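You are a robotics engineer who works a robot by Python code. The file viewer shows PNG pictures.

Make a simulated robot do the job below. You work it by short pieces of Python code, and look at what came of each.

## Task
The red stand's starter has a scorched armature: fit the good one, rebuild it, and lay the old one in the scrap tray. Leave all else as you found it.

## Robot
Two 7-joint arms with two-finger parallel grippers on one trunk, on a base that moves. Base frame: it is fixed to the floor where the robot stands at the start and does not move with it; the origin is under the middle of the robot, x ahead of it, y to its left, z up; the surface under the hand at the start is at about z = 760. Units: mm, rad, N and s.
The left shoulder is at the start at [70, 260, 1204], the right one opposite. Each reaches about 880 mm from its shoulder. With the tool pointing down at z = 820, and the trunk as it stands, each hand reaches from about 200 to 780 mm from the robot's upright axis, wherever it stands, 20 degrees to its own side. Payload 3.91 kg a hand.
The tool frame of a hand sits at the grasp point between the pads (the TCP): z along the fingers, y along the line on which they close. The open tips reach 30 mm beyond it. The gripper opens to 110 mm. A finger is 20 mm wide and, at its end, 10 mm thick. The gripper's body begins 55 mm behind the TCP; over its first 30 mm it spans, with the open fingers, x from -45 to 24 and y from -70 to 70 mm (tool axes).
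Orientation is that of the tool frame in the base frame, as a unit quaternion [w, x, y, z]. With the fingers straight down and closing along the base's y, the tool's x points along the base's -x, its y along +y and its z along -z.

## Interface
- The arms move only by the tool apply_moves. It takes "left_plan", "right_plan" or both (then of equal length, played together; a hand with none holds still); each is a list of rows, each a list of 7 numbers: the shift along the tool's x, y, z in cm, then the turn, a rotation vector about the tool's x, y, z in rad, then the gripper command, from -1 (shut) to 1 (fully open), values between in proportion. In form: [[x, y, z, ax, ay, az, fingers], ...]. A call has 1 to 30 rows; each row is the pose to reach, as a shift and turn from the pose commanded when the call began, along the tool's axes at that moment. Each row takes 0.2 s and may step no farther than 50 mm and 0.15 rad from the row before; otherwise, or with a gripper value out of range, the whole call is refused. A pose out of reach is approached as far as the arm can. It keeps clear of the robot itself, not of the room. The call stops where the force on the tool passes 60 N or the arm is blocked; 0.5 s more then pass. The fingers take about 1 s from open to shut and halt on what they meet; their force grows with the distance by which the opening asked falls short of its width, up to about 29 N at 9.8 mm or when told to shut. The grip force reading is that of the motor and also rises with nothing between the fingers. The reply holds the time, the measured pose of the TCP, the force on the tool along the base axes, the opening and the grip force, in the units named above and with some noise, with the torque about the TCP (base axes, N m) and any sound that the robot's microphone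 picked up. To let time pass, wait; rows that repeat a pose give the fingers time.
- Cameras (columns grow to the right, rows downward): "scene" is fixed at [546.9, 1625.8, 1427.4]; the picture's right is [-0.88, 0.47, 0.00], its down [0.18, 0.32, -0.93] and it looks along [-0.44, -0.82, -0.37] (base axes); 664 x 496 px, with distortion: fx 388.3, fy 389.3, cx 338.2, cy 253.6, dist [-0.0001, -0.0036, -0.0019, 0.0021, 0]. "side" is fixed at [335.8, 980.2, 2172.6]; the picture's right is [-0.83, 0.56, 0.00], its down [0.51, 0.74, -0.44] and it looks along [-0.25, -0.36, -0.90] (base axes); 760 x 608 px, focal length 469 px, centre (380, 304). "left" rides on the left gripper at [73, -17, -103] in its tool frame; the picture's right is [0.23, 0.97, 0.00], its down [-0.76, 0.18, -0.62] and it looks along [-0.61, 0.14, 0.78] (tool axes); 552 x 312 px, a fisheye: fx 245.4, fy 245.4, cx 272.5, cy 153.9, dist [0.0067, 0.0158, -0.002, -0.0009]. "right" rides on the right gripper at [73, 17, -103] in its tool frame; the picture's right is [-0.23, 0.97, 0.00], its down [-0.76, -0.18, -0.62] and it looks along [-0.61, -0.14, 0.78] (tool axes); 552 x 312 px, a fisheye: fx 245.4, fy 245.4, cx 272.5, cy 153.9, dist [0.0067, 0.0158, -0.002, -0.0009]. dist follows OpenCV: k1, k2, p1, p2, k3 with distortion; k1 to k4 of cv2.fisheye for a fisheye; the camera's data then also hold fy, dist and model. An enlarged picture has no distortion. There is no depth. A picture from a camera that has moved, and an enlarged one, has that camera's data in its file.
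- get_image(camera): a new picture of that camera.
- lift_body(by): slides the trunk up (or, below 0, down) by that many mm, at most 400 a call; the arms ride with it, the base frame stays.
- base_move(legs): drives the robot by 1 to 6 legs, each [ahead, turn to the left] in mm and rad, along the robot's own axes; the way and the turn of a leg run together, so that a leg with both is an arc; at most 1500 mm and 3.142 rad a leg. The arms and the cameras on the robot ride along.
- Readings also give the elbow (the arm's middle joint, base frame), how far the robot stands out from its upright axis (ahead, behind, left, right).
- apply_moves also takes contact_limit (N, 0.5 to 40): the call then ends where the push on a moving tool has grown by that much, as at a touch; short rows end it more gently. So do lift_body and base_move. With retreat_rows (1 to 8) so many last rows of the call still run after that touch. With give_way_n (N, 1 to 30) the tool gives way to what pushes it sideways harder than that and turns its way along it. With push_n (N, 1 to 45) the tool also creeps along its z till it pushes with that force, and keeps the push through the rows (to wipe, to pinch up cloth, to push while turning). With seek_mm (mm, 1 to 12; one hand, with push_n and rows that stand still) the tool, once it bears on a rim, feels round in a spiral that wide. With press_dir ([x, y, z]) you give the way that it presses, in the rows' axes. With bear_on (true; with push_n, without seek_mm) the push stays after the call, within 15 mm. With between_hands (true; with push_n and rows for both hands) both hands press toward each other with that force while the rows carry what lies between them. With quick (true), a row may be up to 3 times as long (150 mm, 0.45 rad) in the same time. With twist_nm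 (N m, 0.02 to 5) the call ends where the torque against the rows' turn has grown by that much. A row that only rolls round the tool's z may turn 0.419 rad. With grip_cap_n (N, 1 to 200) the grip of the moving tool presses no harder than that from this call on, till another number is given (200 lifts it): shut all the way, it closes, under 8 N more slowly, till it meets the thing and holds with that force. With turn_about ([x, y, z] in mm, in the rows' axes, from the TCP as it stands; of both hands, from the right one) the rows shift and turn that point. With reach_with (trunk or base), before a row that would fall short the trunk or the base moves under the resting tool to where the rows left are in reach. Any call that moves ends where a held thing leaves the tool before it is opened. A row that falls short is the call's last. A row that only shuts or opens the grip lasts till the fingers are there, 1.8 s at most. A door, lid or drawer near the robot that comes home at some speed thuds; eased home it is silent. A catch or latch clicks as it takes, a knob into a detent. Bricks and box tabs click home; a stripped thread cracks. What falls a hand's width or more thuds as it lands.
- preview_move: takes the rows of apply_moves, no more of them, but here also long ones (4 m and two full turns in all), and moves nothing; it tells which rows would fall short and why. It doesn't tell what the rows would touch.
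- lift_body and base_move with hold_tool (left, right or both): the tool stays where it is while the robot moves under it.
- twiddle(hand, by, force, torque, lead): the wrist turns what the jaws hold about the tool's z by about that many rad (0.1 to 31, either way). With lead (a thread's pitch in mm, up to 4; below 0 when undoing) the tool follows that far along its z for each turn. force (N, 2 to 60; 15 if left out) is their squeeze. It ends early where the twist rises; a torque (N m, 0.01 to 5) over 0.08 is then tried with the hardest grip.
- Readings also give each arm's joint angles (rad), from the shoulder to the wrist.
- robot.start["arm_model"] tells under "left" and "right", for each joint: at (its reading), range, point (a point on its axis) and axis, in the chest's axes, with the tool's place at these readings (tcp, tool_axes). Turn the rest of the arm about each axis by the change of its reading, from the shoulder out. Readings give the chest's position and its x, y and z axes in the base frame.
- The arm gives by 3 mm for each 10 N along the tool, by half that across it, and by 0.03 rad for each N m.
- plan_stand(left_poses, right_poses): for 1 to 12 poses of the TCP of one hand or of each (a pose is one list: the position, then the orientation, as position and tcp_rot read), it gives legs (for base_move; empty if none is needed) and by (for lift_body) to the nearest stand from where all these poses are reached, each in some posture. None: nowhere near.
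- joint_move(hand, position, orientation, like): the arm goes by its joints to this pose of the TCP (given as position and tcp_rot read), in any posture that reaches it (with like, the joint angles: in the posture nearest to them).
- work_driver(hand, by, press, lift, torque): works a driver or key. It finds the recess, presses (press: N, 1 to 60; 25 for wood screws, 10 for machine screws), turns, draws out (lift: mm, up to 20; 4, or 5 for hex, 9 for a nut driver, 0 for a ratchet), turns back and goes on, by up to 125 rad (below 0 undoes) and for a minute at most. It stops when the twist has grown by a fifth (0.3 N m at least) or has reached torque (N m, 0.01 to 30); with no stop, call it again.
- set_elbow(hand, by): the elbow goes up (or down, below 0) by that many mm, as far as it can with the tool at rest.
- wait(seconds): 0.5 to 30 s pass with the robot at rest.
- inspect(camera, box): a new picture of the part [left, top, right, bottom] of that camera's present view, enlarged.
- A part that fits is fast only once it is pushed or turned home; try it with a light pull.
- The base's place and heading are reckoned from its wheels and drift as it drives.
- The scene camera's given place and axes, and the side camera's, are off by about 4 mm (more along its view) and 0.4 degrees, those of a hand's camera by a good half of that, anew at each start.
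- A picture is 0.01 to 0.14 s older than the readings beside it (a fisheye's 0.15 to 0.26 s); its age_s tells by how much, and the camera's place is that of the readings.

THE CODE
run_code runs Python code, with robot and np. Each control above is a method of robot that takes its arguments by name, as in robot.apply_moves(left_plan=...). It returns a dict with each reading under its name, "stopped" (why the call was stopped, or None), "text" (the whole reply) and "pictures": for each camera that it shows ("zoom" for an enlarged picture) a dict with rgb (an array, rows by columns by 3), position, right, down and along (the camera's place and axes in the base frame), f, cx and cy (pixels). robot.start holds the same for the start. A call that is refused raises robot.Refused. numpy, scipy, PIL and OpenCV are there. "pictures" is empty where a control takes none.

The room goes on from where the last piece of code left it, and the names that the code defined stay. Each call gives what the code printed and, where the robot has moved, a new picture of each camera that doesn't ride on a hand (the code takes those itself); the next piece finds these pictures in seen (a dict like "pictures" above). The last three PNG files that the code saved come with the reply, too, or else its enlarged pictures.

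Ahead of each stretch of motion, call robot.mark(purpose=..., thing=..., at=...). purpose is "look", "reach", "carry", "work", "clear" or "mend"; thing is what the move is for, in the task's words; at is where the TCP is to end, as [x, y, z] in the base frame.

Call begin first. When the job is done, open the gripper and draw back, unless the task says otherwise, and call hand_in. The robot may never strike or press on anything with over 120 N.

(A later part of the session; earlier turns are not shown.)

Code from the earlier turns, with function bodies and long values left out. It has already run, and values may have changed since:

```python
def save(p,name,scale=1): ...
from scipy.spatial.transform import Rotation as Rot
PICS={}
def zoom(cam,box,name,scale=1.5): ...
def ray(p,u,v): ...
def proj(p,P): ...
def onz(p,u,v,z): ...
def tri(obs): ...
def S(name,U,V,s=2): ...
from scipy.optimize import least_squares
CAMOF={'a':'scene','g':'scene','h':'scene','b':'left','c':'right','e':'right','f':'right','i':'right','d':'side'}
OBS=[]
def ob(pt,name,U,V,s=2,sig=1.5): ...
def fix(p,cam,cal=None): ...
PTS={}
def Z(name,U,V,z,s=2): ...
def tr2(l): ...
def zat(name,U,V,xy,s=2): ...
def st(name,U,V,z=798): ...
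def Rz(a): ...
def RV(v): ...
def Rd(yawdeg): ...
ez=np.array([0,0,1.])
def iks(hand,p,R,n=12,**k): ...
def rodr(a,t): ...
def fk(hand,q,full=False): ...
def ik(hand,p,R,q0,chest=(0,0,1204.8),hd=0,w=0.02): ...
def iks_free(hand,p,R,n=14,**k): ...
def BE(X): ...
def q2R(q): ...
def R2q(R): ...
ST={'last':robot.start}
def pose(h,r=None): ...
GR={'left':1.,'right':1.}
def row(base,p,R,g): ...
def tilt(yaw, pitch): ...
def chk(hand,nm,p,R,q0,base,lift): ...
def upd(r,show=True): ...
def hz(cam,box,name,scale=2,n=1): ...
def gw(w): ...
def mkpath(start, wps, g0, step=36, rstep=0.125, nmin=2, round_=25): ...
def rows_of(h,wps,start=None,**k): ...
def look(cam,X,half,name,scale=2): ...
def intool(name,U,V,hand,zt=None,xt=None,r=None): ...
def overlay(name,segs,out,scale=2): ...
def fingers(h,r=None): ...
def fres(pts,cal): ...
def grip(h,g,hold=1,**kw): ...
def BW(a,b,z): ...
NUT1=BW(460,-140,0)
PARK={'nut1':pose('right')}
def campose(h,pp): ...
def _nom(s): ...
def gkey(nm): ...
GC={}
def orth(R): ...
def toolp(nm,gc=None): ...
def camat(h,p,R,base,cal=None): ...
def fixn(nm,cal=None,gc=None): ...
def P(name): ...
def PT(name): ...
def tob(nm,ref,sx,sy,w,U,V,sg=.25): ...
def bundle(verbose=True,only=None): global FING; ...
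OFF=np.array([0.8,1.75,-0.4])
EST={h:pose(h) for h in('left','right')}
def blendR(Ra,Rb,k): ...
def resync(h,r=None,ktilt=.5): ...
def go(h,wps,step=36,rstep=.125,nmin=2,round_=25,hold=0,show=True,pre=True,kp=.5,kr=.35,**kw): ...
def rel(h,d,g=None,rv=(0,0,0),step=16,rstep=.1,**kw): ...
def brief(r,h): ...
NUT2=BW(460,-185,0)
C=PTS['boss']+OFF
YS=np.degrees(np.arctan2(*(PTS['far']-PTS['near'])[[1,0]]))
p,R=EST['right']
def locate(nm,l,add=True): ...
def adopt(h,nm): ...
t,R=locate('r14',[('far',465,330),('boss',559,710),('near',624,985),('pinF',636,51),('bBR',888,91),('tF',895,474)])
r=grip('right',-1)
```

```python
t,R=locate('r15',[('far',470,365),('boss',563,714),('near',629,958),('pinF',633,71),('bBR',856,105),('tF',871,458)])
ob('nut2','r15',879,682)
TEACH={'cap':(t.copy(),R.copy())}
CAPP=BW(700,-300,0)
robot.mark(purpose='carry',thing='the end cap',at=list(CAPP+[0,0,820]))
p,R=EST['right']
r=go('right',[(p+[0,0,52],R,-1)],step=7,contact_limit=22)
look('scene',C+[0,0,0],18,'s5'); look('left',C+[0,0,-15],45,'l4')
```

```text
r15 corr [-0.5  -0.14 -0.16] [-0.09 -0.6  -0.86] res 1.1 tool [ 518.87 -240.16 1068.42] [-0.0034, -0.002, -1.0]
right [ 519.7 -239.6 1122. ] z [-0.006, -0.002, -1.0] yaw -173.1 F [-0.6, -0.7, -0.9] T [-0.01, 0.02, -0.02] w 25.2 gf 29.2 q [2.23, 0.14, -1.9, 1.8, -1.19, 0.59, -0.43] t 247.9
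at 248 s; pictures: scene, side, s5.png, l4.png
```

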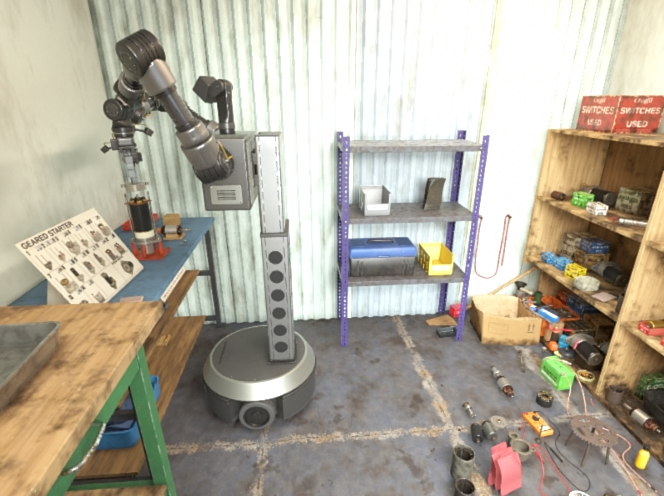

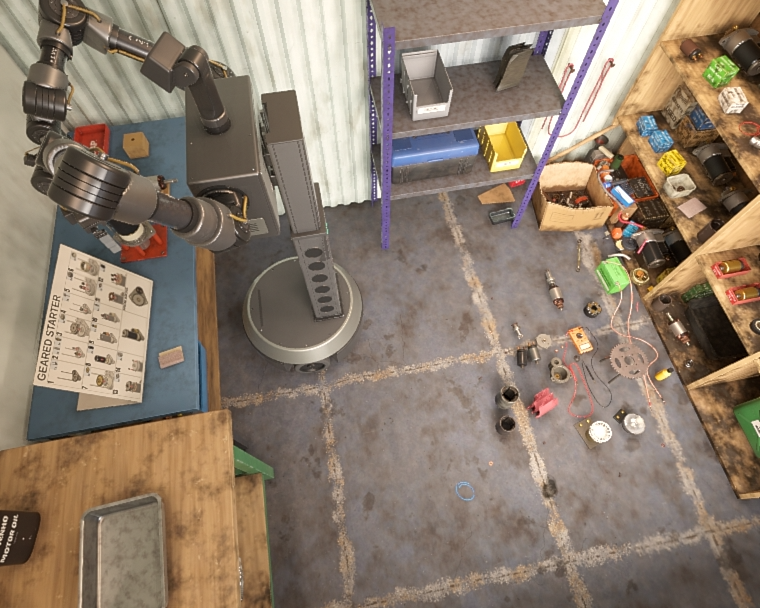

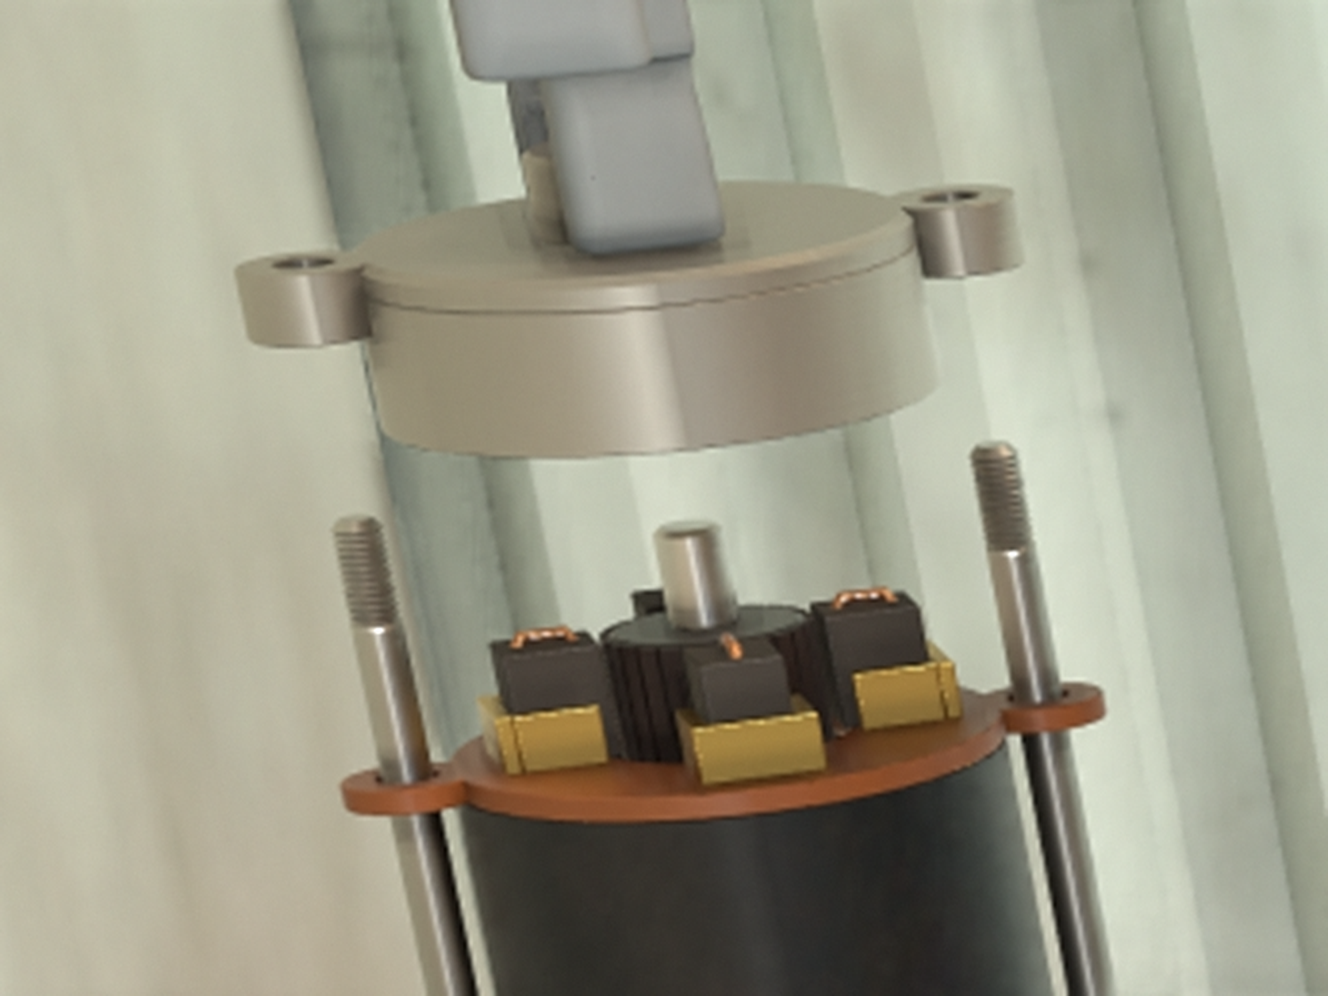

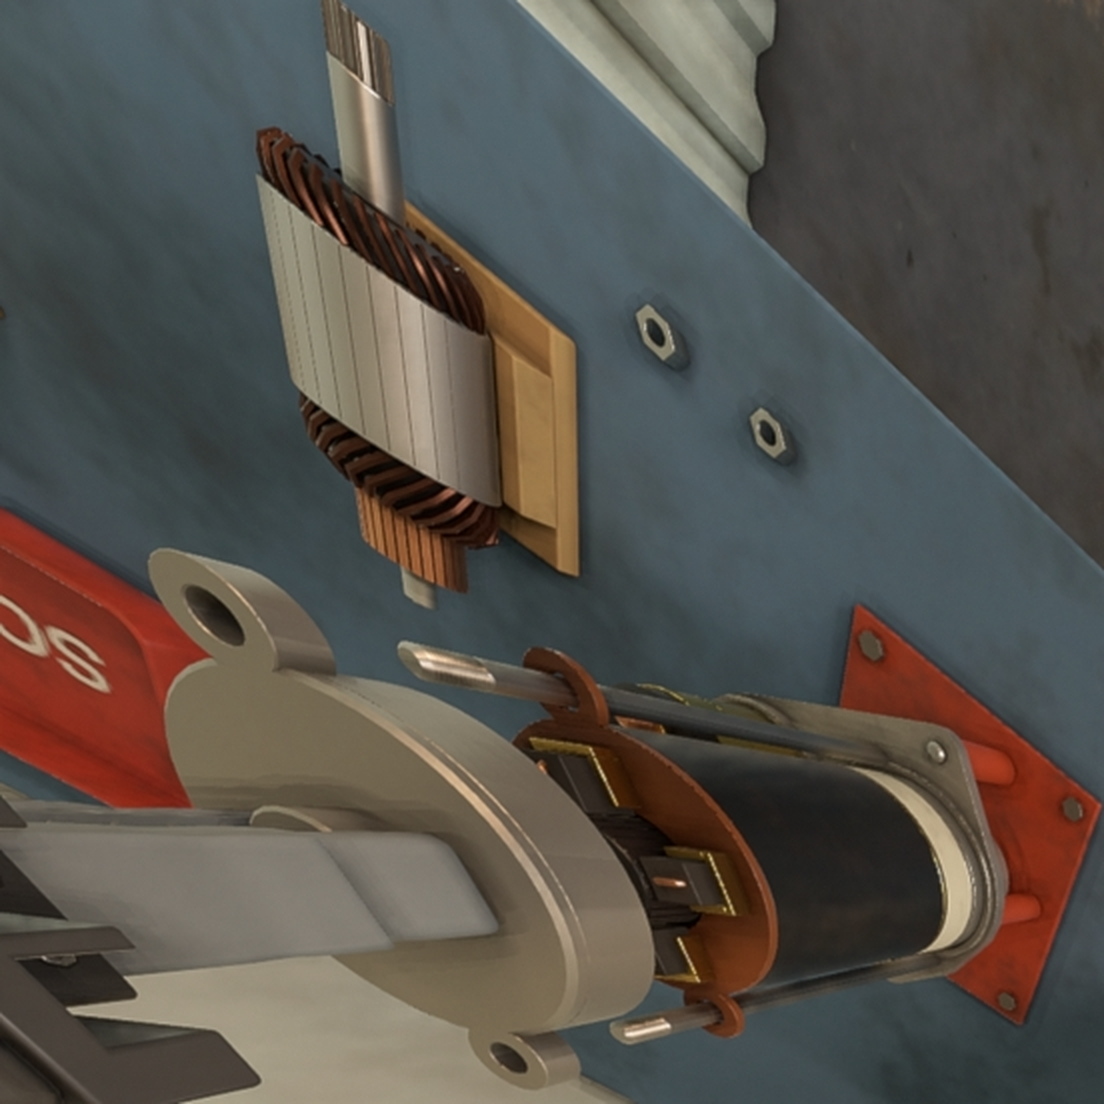

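```python
PICS['s6']=PICS['s5']; CAMOF['s6']='scene'
p,R=EST['right']; Rc=Rd(YS-180)
r=go('right',[(p+[0,0,8],Rc,-1),(BW(650,-170,1115),Rc,-1),(CAPP+[0,0,930],Rc,-1),(CAPP+[0,0,827],Rc,-1)],round_=30,step=34)
if r['stopped'] is None:
    r=go('right',[(CAPP+[0,0,814],Rc,-1)],step=2.5,contact_limit=4)
look('right',CAPP+[12,0,795],100,'r16')
look('scene',C+[0,0,-25],14,'s7'); look('left',C+[0,0,-30],28,'l5')
```

```text
right [ 519.8 -555.4  825.5] z [0.004, 0.002, -1.0] yaw -173.1 F [0.6, 0.3, -1.9] T [0.0, -0.01, 0.0] w 25.2 gf 29.1 q [1.63, 0.56, -2.19, 1.3, -1.01, 0.19, -1.31] t 251.7
right [ 522.  -554.1  818.5] z [0.004, 0.002, -1.0] yaw -173.1 F [-0.5, -0.6, -0.7] T [0.03, 0.03, -0.02] w 25.2 gf 29.2 q [1.61, 0.55, -2.19, 1.27, -1.0, 0.19, -1.32] t 253.5
   >> stopped in row 6 (right hand): the force on the tool changed by as much as was asked; the commanded pose now lies on the row's line, as far along as the tool got |
at 254 s; pictures: scene, side, r16.png, s7.png, l5.png
```

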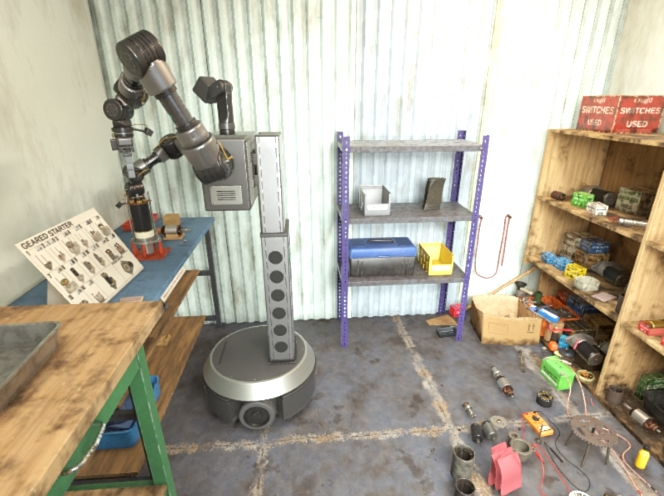

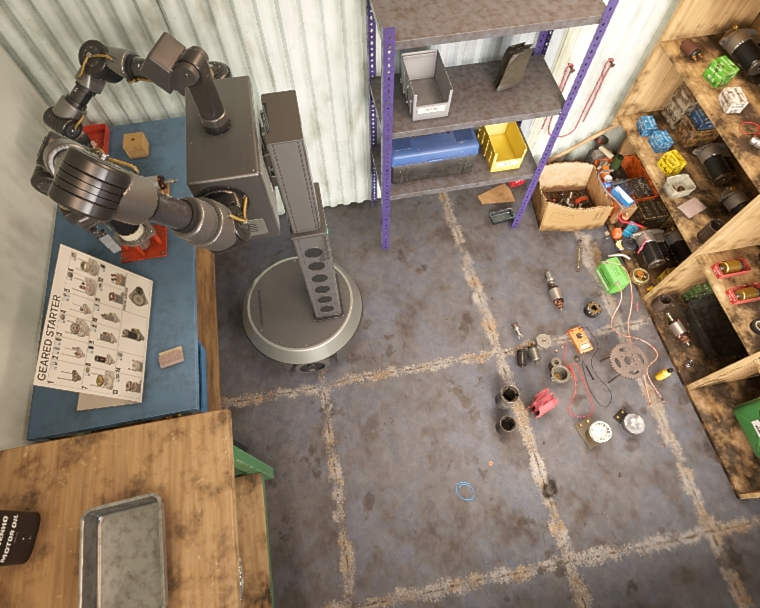

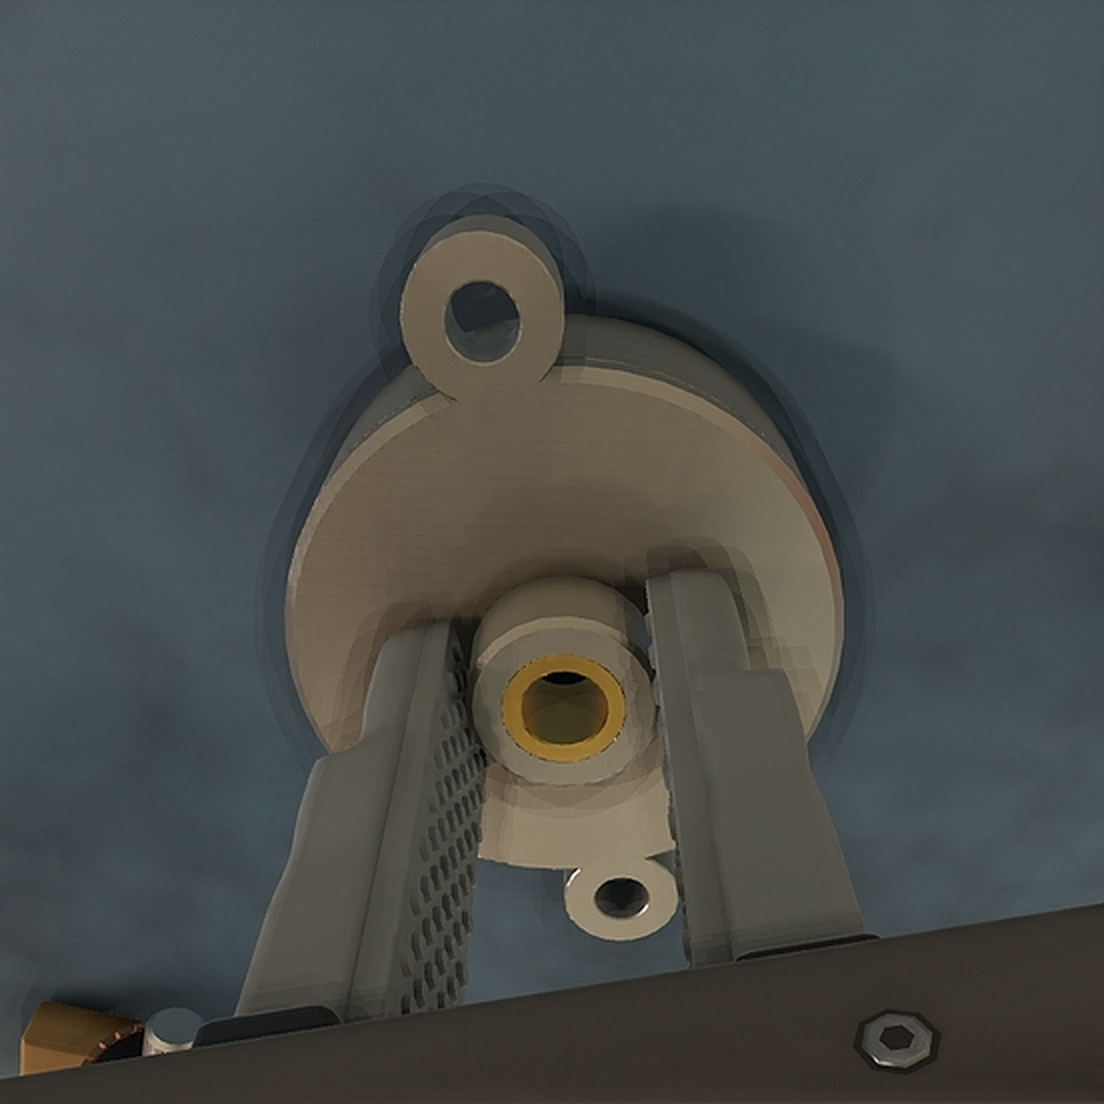

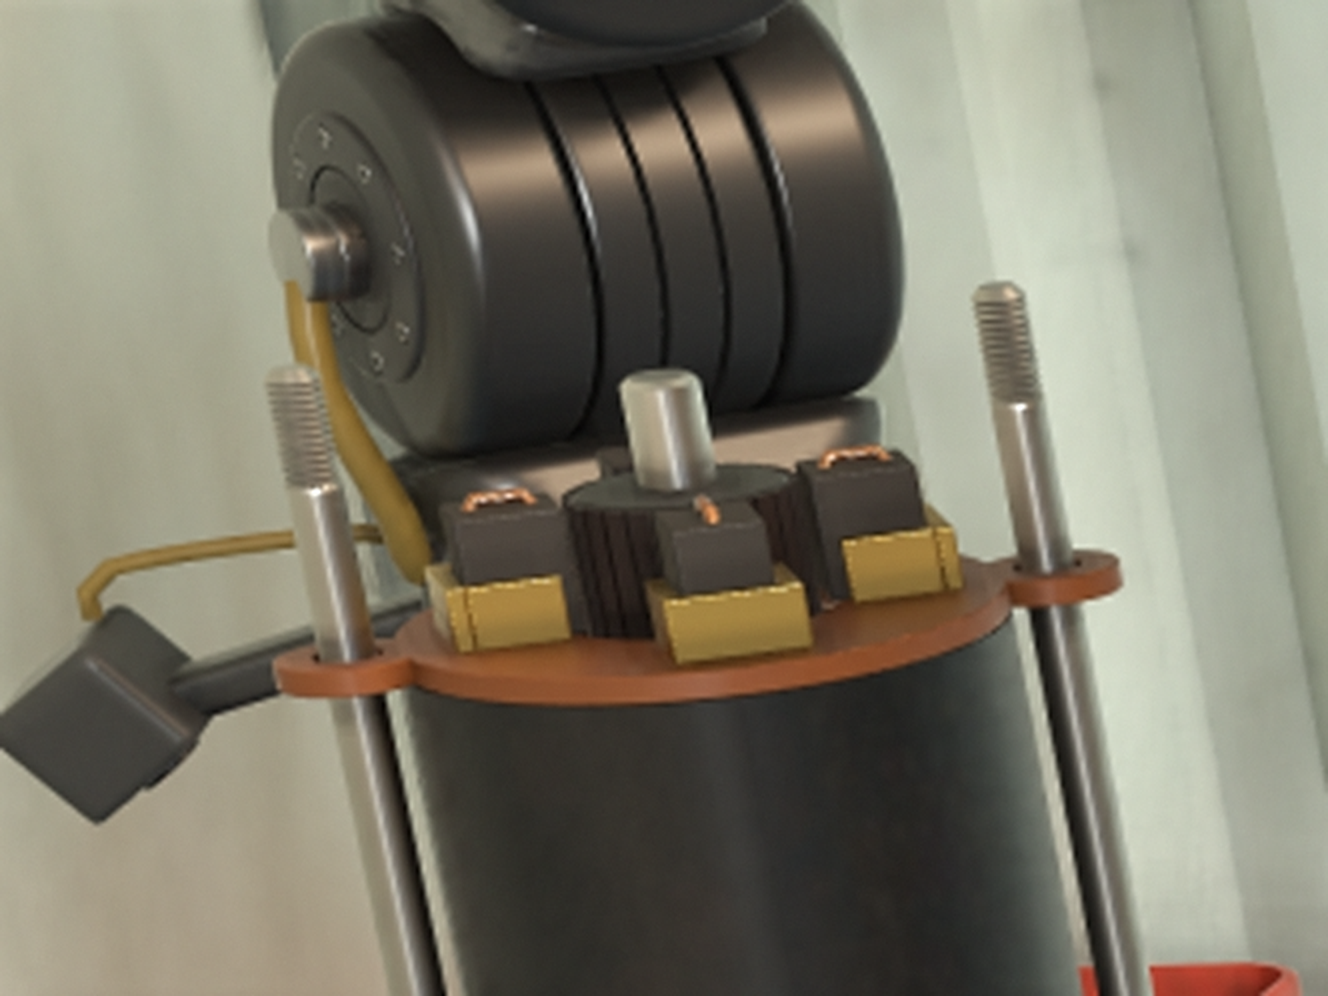

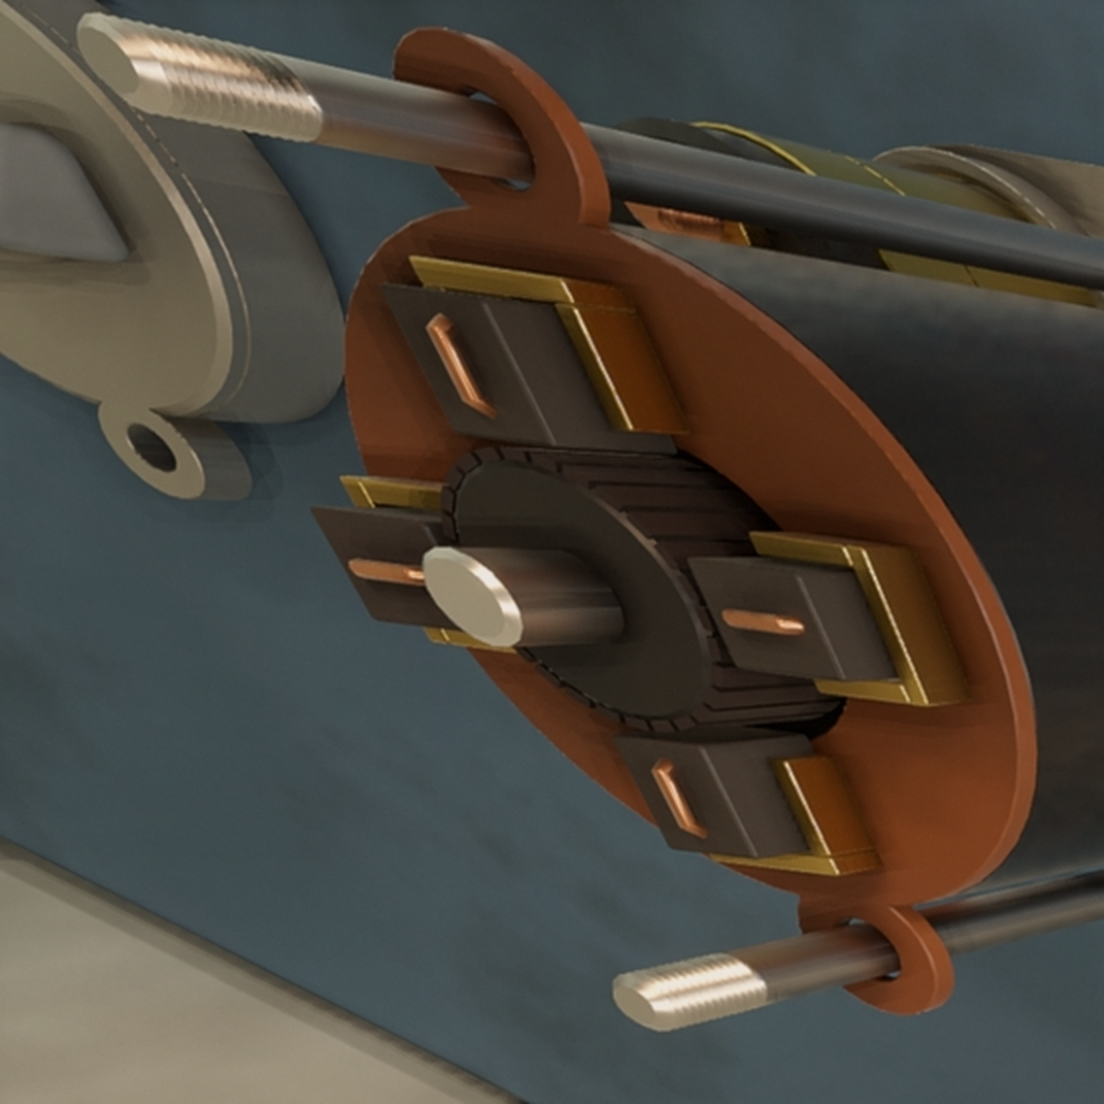

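```python
PARK['cap']=pose('right')
for a_ in [('capE1','r16',483,321),('capB','r16',563,707),('capE2','r16',621,897)]: ob(*a_)
robot.mark(purpose='clear',thing='the end cap',at=list(CAPP+[0,0,860]))
r=grip('right',gw(38))
p,R=EST['right']; YP=YS-30+180
robot.mark(purpose='reach',thing='the brush plate',at=[C[0],C[1],1040])
r=go('right',[(p+[0,0,90],R,gw(40)),(BW(660,-210,1100),Rd(172),gw(70)),([C[0]+5,C[1]-25,1125],Rd(YP),gw(82)),([C[0],C[1],1085],Rd(YP),gw(82))],round_=35)
look('right',PTS['boss']+[8,0,-28],70,'r17'); look('right',PTS['boss']+[0,0,-28],40,'r18'); look('right',PTS['boss']+[30,0,-150],110,'r19')
```

```text
right [ 521.7 -554.3  818. ] z [0.004, 0.002, -1.0] yaw -173.1 F [-0.3, 0.6, 0.1] T [-0.03, 0.0, 0.0] w 37.9 gf 0.0 q [1.61, 0.55, -2.19, 1.28, -1.0, 0.19, -1.32] t 254.3
right [ 520.3 -238.9 1084.7] z [-0.001, -0.004, -1.0] yaw 156.5 F [-0.1, -0.2, 0.7] T [-0.02, 0.0, -0.02] w 82.0 gf 0.1 q [2.14, 0.14, -1.89, 1.83, -1.19, 0.49, 0.13] t 258.3
at 258 s; pictures: scene, side, r17.png, r18.png, r19.png
```

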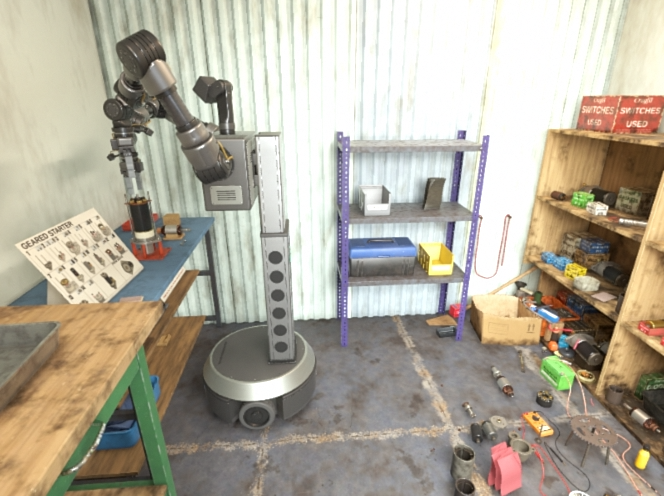

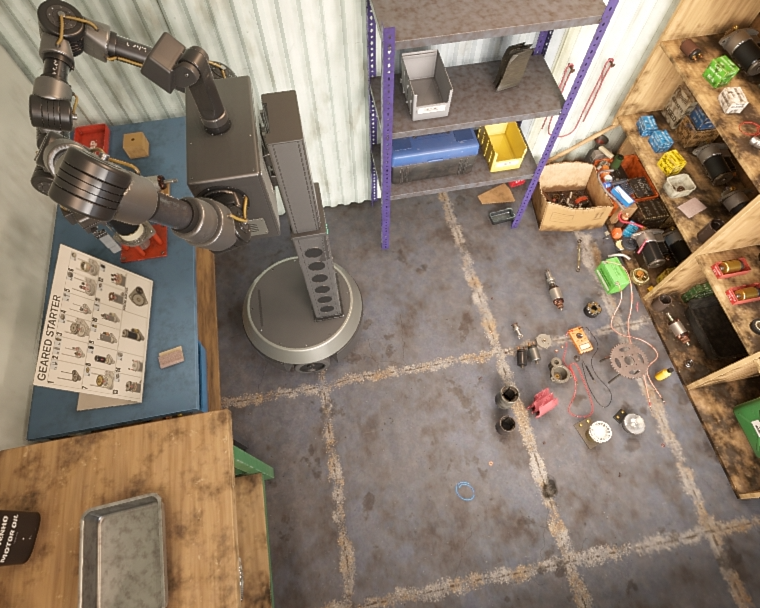

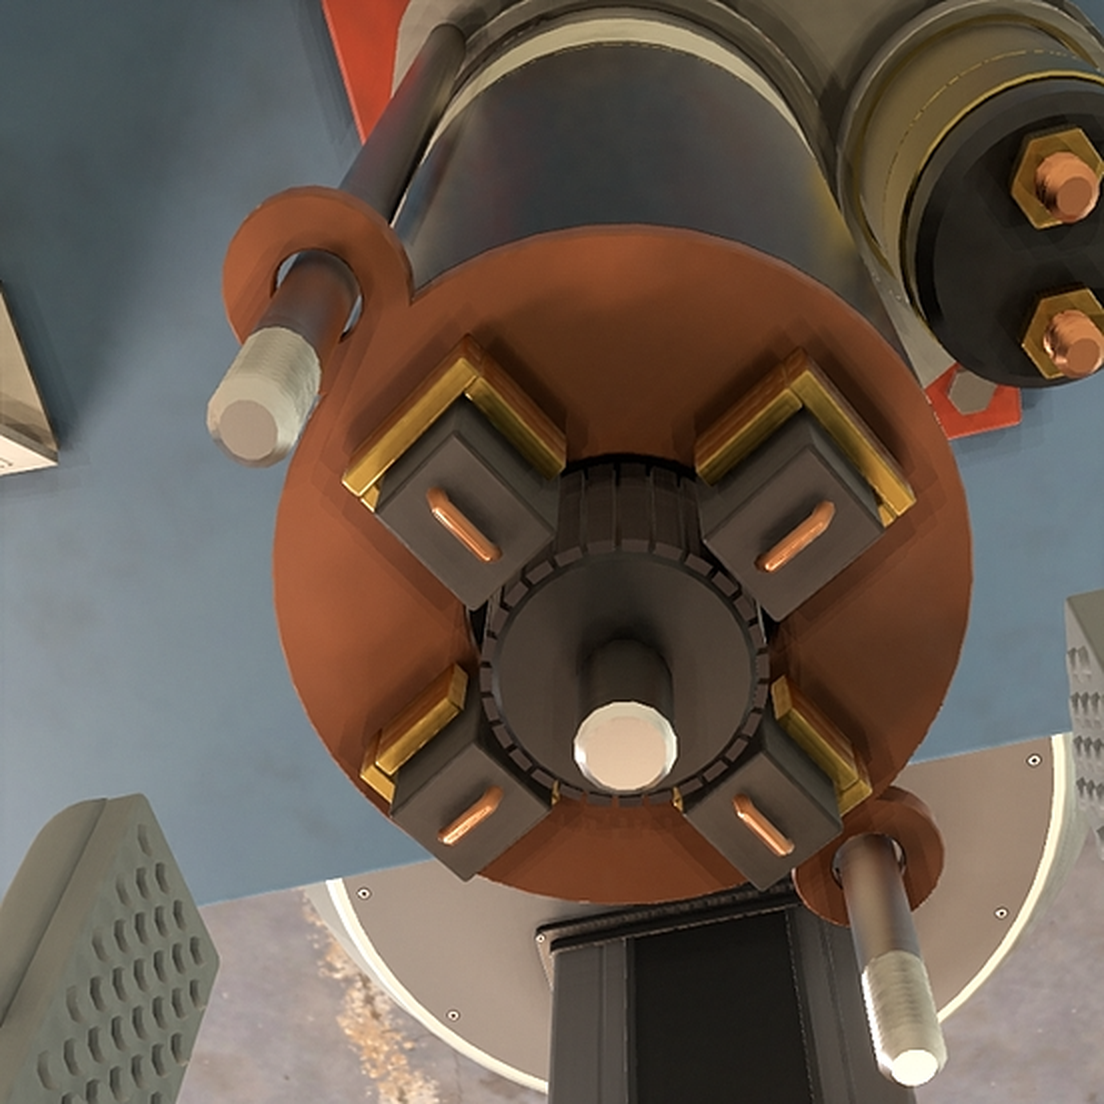

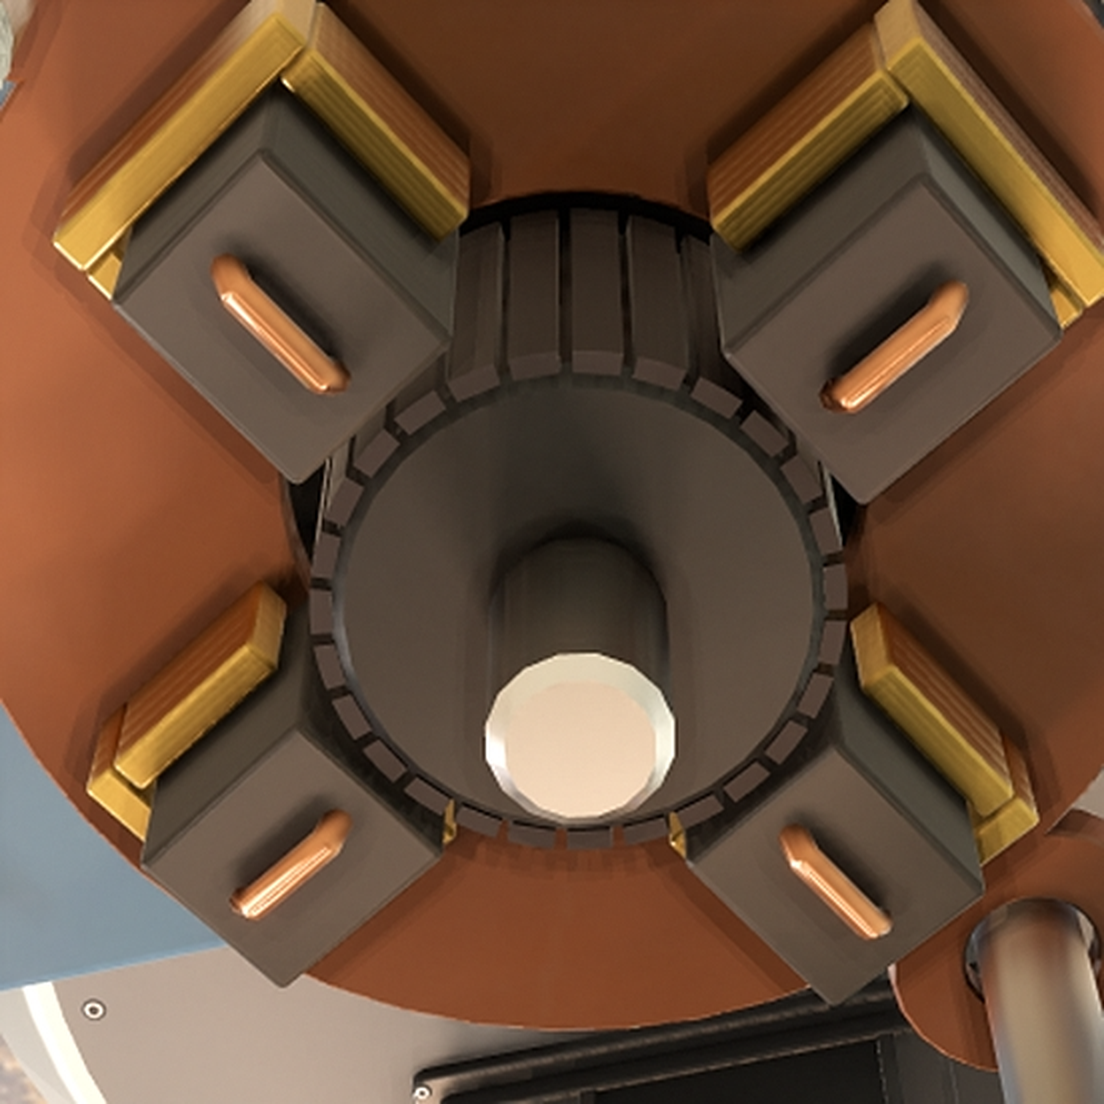

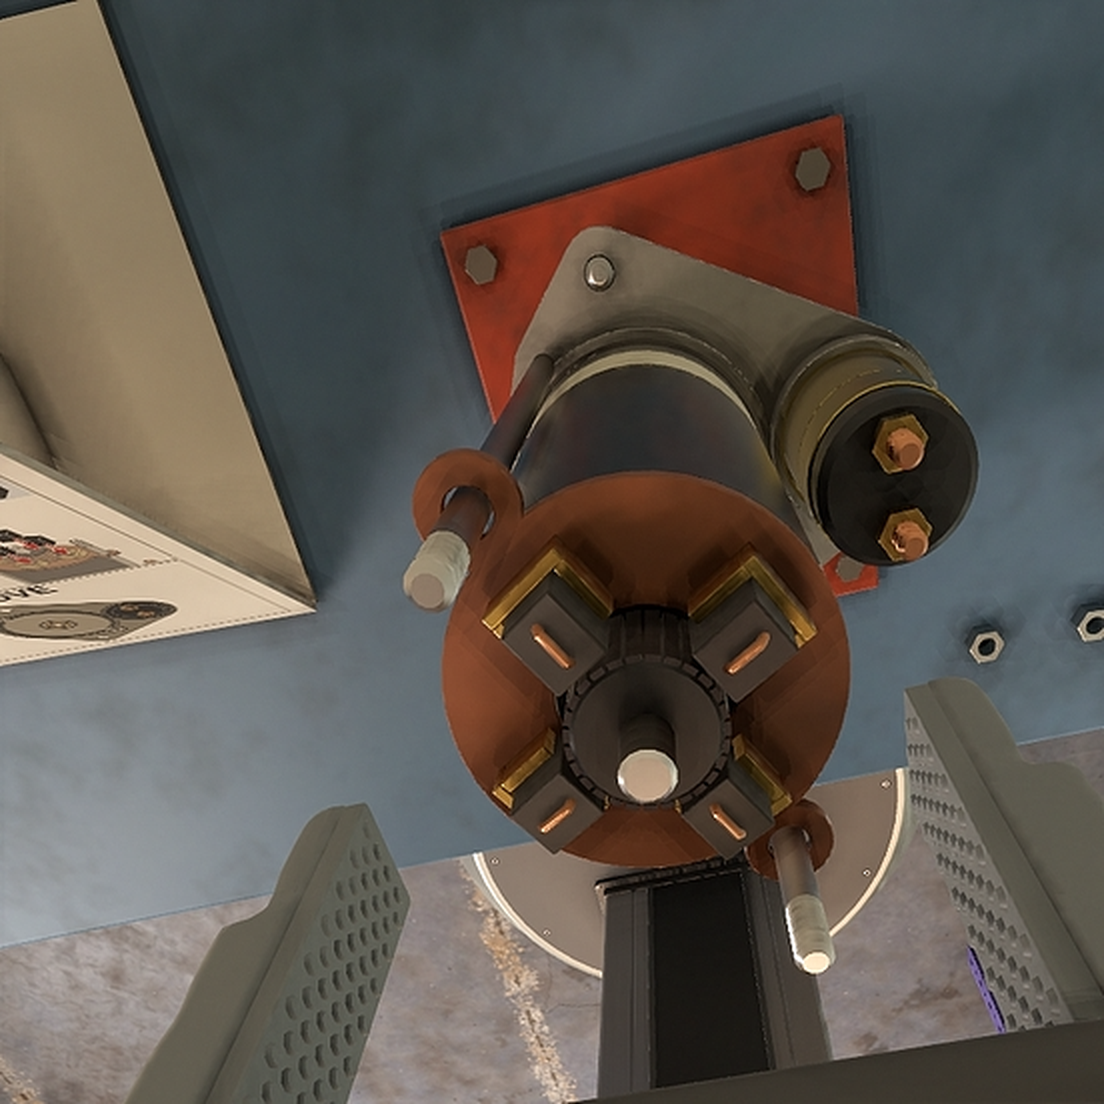

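```python
t,R=locate('r17',[('far',247,430),('near',915,1069),('tF',1076,193),('tN',1083,357)])
for a_ in [('pinF','r19',599,270),('bBL','r19',481,265),('bBR','r19',813,170),('nut1','r19',986,647),('near','l5',108,55),('far','l5',637,1003),('ostub','r18',580,748),('ostub','l5',466,598),('ostub','s7',660,377),('nut1','l4',769,433),('nut2','l4',655,332),('bFR','l4',871,645),('bFL','l4',1072,808),('bBL','l4',1006,1000)]: ob(*a_)
OBS[:]=[o for o in OBS if not o[0].startswith('cap')]
bundle(only=['near','far','boss','ostub','nut1','nut2','hole'])
C0=(PTS['near']+PTS['far'])/2; us=(PTS['far']-PTS['near']); us[2]=0; us/=np.linalg.norm(us); vs=np.cross(ez,us); YS=np.degrees(np.arctan2(us[1],us[0]))
def SF(X): d=X-C0; return np.array([d@us,d@vs,X[2]])
print('stub',SF(PTS['ostub']))
def tr3(l):
    X,e=tr2(l); return SF(X),e
print('brush +v outer corner top',tr3([('r18',262,150),('l5',807,563)]) )
print('brush far top',tr3([('r18',113,300),('l5',753,856)]),tr3([('r18',262,150),('l5',672,848)]))
print('brush +v top',tr3([('r18',143,862),('l5',840,680)]),tr3([('r18',286,988),('l5',797,563)]))
print('holder +v top',tr3([('r18',88,790),('l5',922,705)]))
for nm,U,V in [('com top L',563,500),('stub top R',700,377)]: print(nm,zat('s7',U,V,C0))
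```

```text
r17 corr [-0.09  1.5  -0.58] [ 0.9  -3.59  2.79] res 1.3 tool [ 519.95 -239.55 1082.7 ] [0.0051, -0.002, -1.0]
scene [ 1.3   0.9  10.89] [0.04 0.2  0.01] sd [3.01 3.29 4.12] [0.1  0.09 0.09]
side [-0.72 -0.24 -2.29] [-0.12  0.01 -0.01] sd [3.17 3.09 3.51] [0.1  0.1  0.13]
left [-0.55  0.3   3.58] [-0.1   0.    0.27] sd [1.   0.86 0.9 ] [0.1  0.12 0.13]
right [ 0.19  1.25 -5.71] [-0.1  -0.17 -0.18] sd [0.2  0.39 0.63] [0.06 0.08 0.09]
drift [ 1.59 -0.39  0.25] [-0.    0.    0.08] sd [0.79 1.08 0.44] [0.05 0.05 0.13]
boss [ 519.06 -240.5  1051.5 ] [0.22 0.23 0.62]
far [ 563.73 -235.23 1051.71] [0.25 0.25 0.63]
hole [ 364.   -674.7   821.05] [1.13 1.25 1.43]
near [ 474.11 -245.77 1051.84] [0.21 0.22 0.62]
nut1 [ 365.45 -312.38  770.02] [0.55 0.54 1.54]
nut2 [ 345.87 -355.34  769.2 ] [0.82 0.9  1.91]
ostub [ 519.03 -240.73 1044.7 ] [0.24 0.26 0.64]
fing [ 9.36  0.95 30.04] tob 1.1 rms 0.7976375314561516 [('boss', 'b', [2.8, 0.7]), ('boss', 'c', [-3.2, -0.7]), ('crFL', 'b', [-3.5, -2.6])]
stub [   0.08   -0.24 1044.7 ]
brush +v outer corner top (array([  9.86,   2.77, 989.68]), [13.35, 13.35])
brush far top (array([  29.72,    5.37, 1029.29]), [0.05, 0.05]) (array([  29.84,   -5.84, 1029.23]), [0.09, 0.09])
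brush +v top (array([   6.14,   29.07, 1029.33]), [0.04, 0.04]) (array([  -6.27,   29.57, 1028.45]), [0.23, 0.23])
holder +v top (array([   9.13,   32.05, 1020.89]), [0.04, 0.04])
com top L (np.float64(1028.9), 14.9)
stub top R (np.float64(1044.2), -5.0)
at 258 s; pictures: none, as the robot has not moved
```

```python
for nm,U,V,X in [('ear top R',1119,561,PTS['near']),('ear bot R',1122,584,PTS['near']),('ear top L',275,662,PTS['far']),('ear bot L',277,684,PTS['far'])]: print(nm,zat('s7',U,V,X))
BR0={}
for k,UV in dict(far=[(262,150),(113,300),(298,484),(450,338)],mv=[(922,175),(1062,335),(862,503),(722,358)],pv=[(300,727),(143,862),(286,988),(443,852)],near=[(840,738),(985,893),(833,1004),(685,860)]).items():
    BR0[k]=np.array([SF(Z('r18',*uv,1029.2))[:2] for uv in UV]); print(k,BR0[k].round(2).tolist())
def fitcirc(X):
    X=np.array(X)[:,:2]; A=np.c_[2*X,np.ones(len(X))]; s=np.linalg.lstsq(A,(X**2).sum(1),rcond=None)[0]; rr=np.sqrt(s[2]+s[0]**2+s[1]**2); return s[:2],round(rr,2),round(np.abs(np.linalg.norm(X-s[:2],axis=1)-rr).max(),2)
print('comm',fitcirc([SF(Z('r18',*uv,1029.5)) for uv in[(310,610),(596,351),(847,590),(590,847),(385,430),(770,415),(345,740),(815,750)]]))
print('plate',fitcirc([SF(Z('r17',*uv,1011.3)) for uv in[(274,570),(640,228),(972,565),(630,902),(330,760),(880,335),(480,262)]]))
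print('hole',[np.linalg.norm(SF(Z('r18',*uv,1011.3))[:2]).round(1) for uv in[(570,190),(480,205),(690,210),(283,490)]])
print('holder',[SF(Z('r18',*uv,1020.5))[:2] for uv in[(55,240),(300,15),(915,35),(88,790),(1035,815)]])
```

```text
ear top R (np.float64(1011.2), -9.0)
ear bot R (np.float64(1007.8), -8.9)
ear top L (np.float64(1011.6), 9.1)
ear bot L (np.float64(1008.5), 9.4)
far [[29.75, -5.86], [29.75, 5.42], [16.11, 5.62], [16.27, -6.04]]
mv [[5.92, -29.51], [-5.59, -29.66], [-5.61, -16.04], [5.68, -15.79]]
pv [[5.87, 16.04], [6.06, 29.13], [-5.74, 29.25], [-5.52, 15.74]]
near [[-15.71, -6.06], [-29.41, -5.81], [-29.23, 5.75], [-15.62, 5.71]]
comm (array([ 0.02, -0.46]), np.float64(15.16), np.float64(0.6))
plate (array([ 0.35, -0.19]), np.float64(38.96), np.float64(0.44))
hole [np.float64(17.8), np.float64(17.8), np.float64(17.9), np.float64(17.6)]
holder [array([32.64,  8.35]), array([31.69, -9.82]), array([  9.04, -32.57]), array([ 8.98, 32.23]), array([-31.83,  -8.96])]
at 258 s; pictures: none, as the robot has not moved
```

```python
adopt('right','r17')
C=C0+OFF; Rc=Rd(YS-180)
r=go('right',[([C[0],C[1],1060],Rc,gw(76)),([C[0],C[1],1043],Rc,gw(74))],step=14,rstep=.13,round_=8)
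assert r['stopped'] is None and abs(r['right_ft_force'][2])<3
look('right',C0+[10,0,-28],95,'r20'); look('scene',C+[0,0,-25],14,'s8')
```

```text
est-pic [-0.14  0.96  2.11] [0.8  3.29 0.73]
right [ 519.2 -241.  1044. ] z [-0.002, -0.004, -1.0] yaw -173.2 F [0.6, 0.3, -0.3] T [-0.01, 0.03, -0.01] w 74.1 gf 0.0 q [2.11, 0.12, -1.97, 1.87, -1.1, 0.42, -0.36] t 260.2
at 260 s; pictures: scene, side, r20.png, s8.png
```

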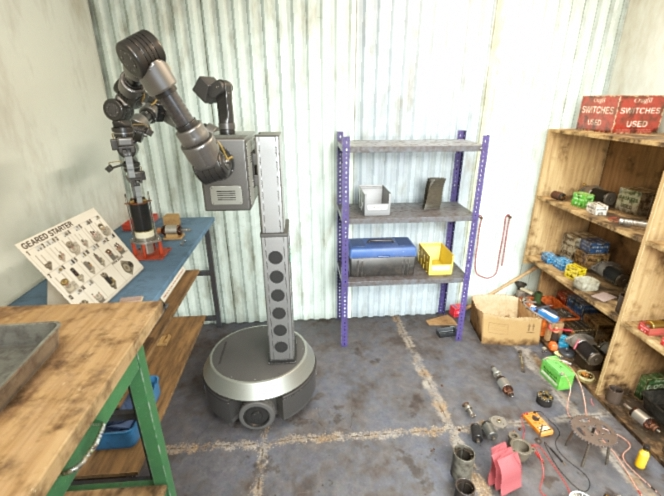

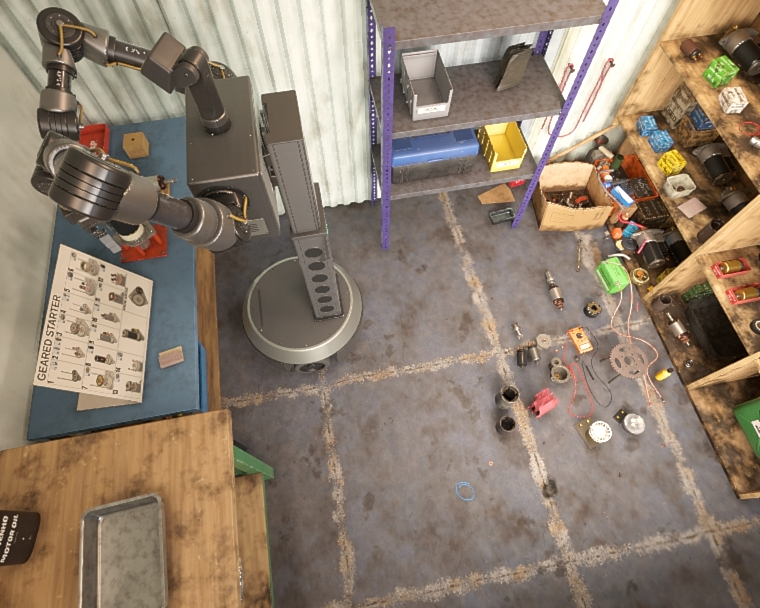

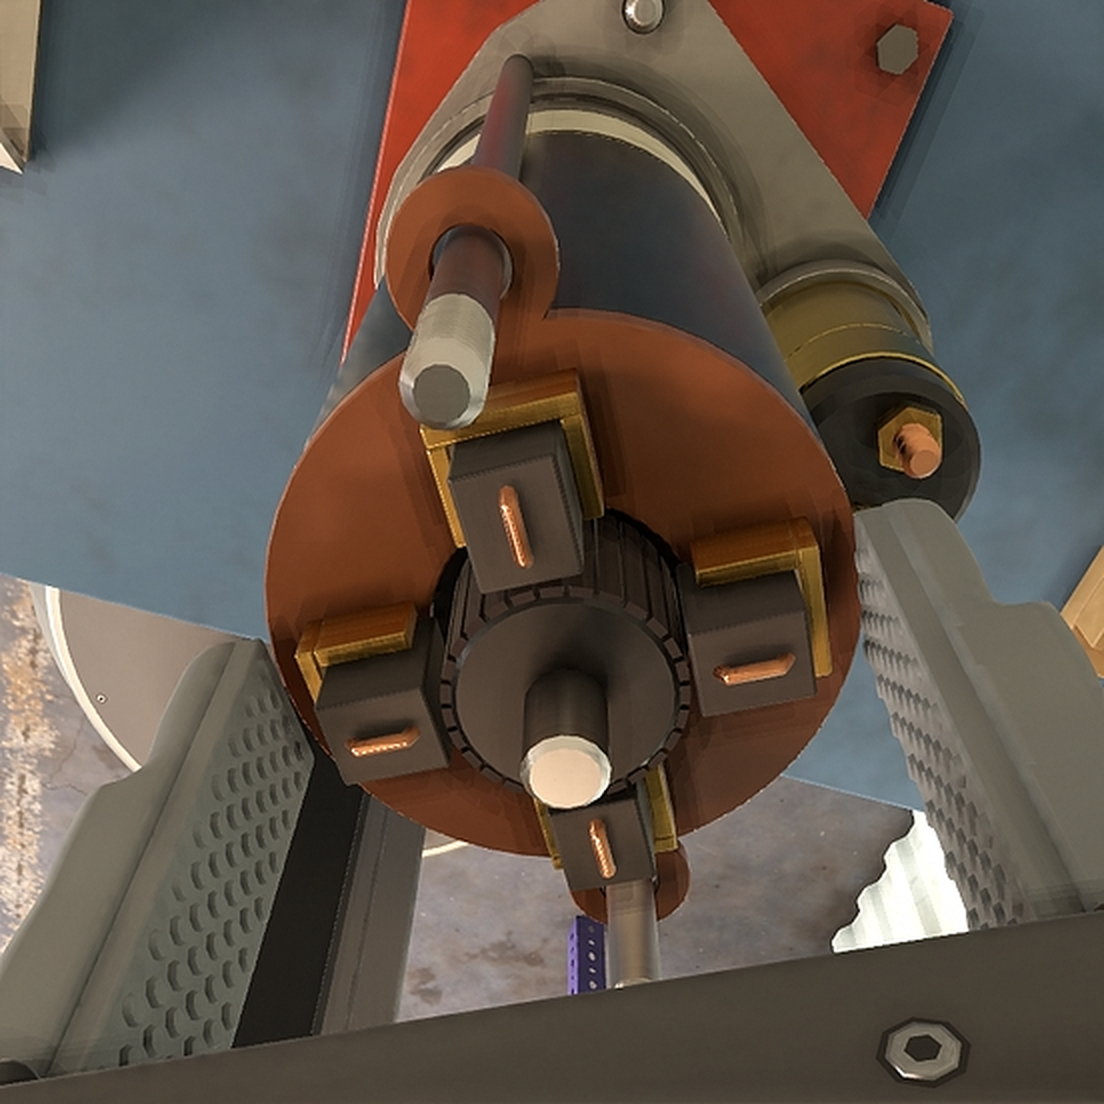

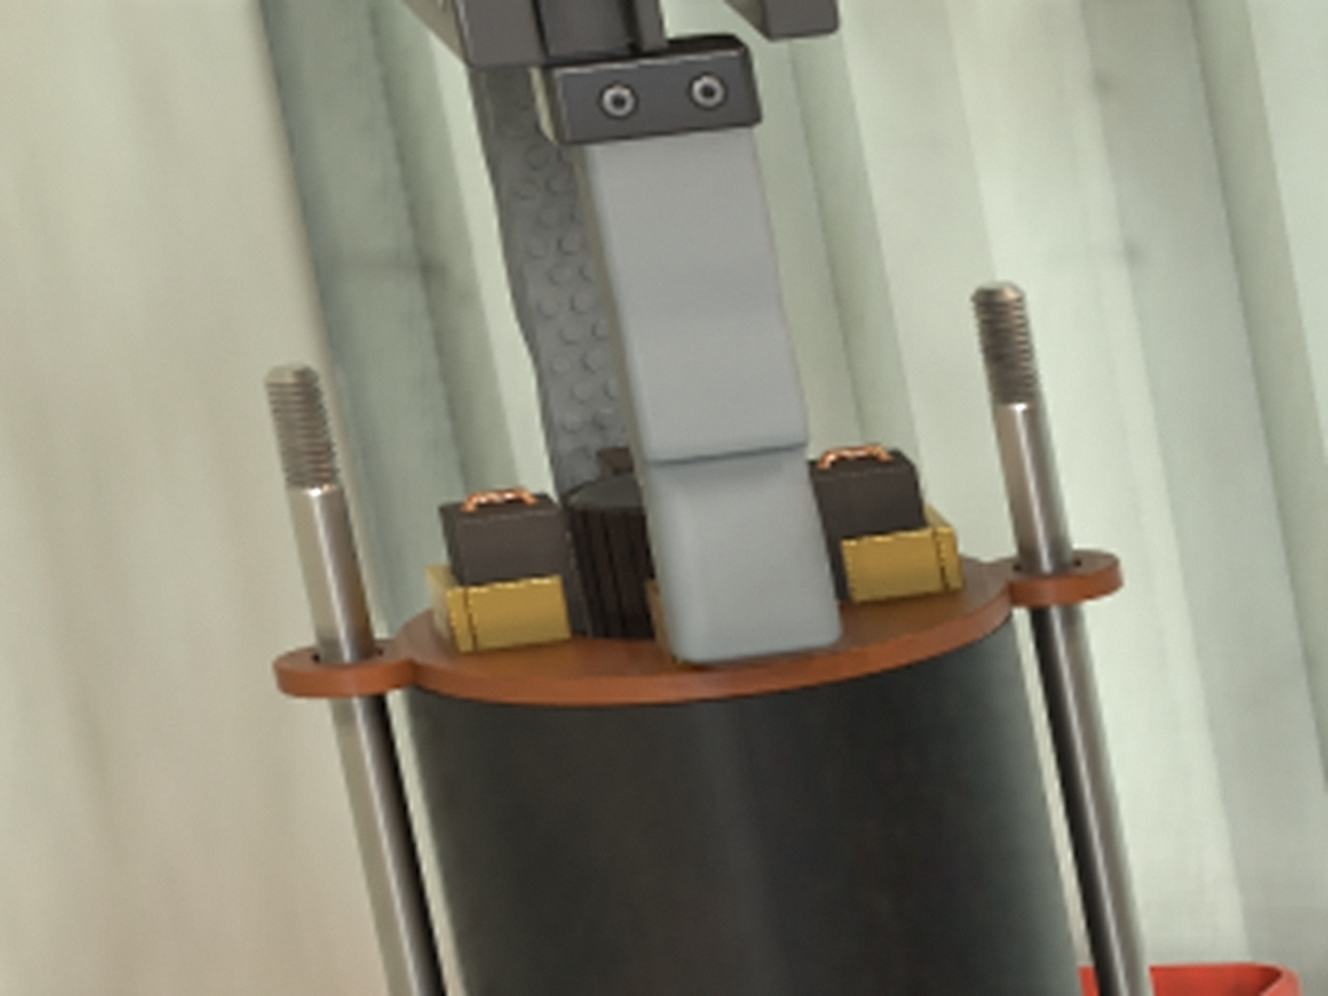

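```python
t,R=locate('r20',[('far',441,394),('ostub',566,776),('tF',923,461),('bBR',897,49),('pinF',644,11)])
c=R.T@(np.array([C0[0],C0[1],1013])-t); print('plate centre in tool',c, 'yaw err',np.degrees(np.arctan2((R.T@us)[1],(R.T@us)[0])))
adopt('right','r20')
if abs(c[1])>.35 or abs(c[0])>.8 or abs(c[2]-30)>1:
    r=rel('right',[c[0],c[1],c[2]-30],gw(70))
r=grip('right',-1,grip_cap_n=22)
look('right',C0+[10,0,-28],95,'r21')
```

```text
r20 corr [-0.25 -0.08 -0.09] [ 0.12 -1.63  0.22] res 0.5 tool [ 518.68 -240.4  1044.34] [-0.0003, -0.0024, -1.0]
plate centre in tool [ 0.25  0.05 31.34] yaw err -0.046694920162733015
est-pic [ 0.78  0.53 -0.84] [0.92 0.33 1.17]
right [ 520.5 -238.8 1043.8] z [-0.002, -0.004, -1.0] yaw -173.2 F [-0.6, -0.1, -0.1] T [0.02, 0.03, -0.01] w 70.0 gf 0.1 q [2.1, 0.12, -1.98, 1.87, -1.1, 0.41, -0.36] t 261.4
right [ 520.7 -238.8 1043.7] z [-0.002, -0.004, -1.0] yaw -173.2 F [-0.7, 0.0, 1.5] T [-0.04, 0.02, -0.04] w 64.2 gf 19.7 q [2.1, 0.12, -1.98, 1.86, -1.1, 0.41, -0.36] t 262.2
at 262 s; pictures: scene, side, r21.png
```

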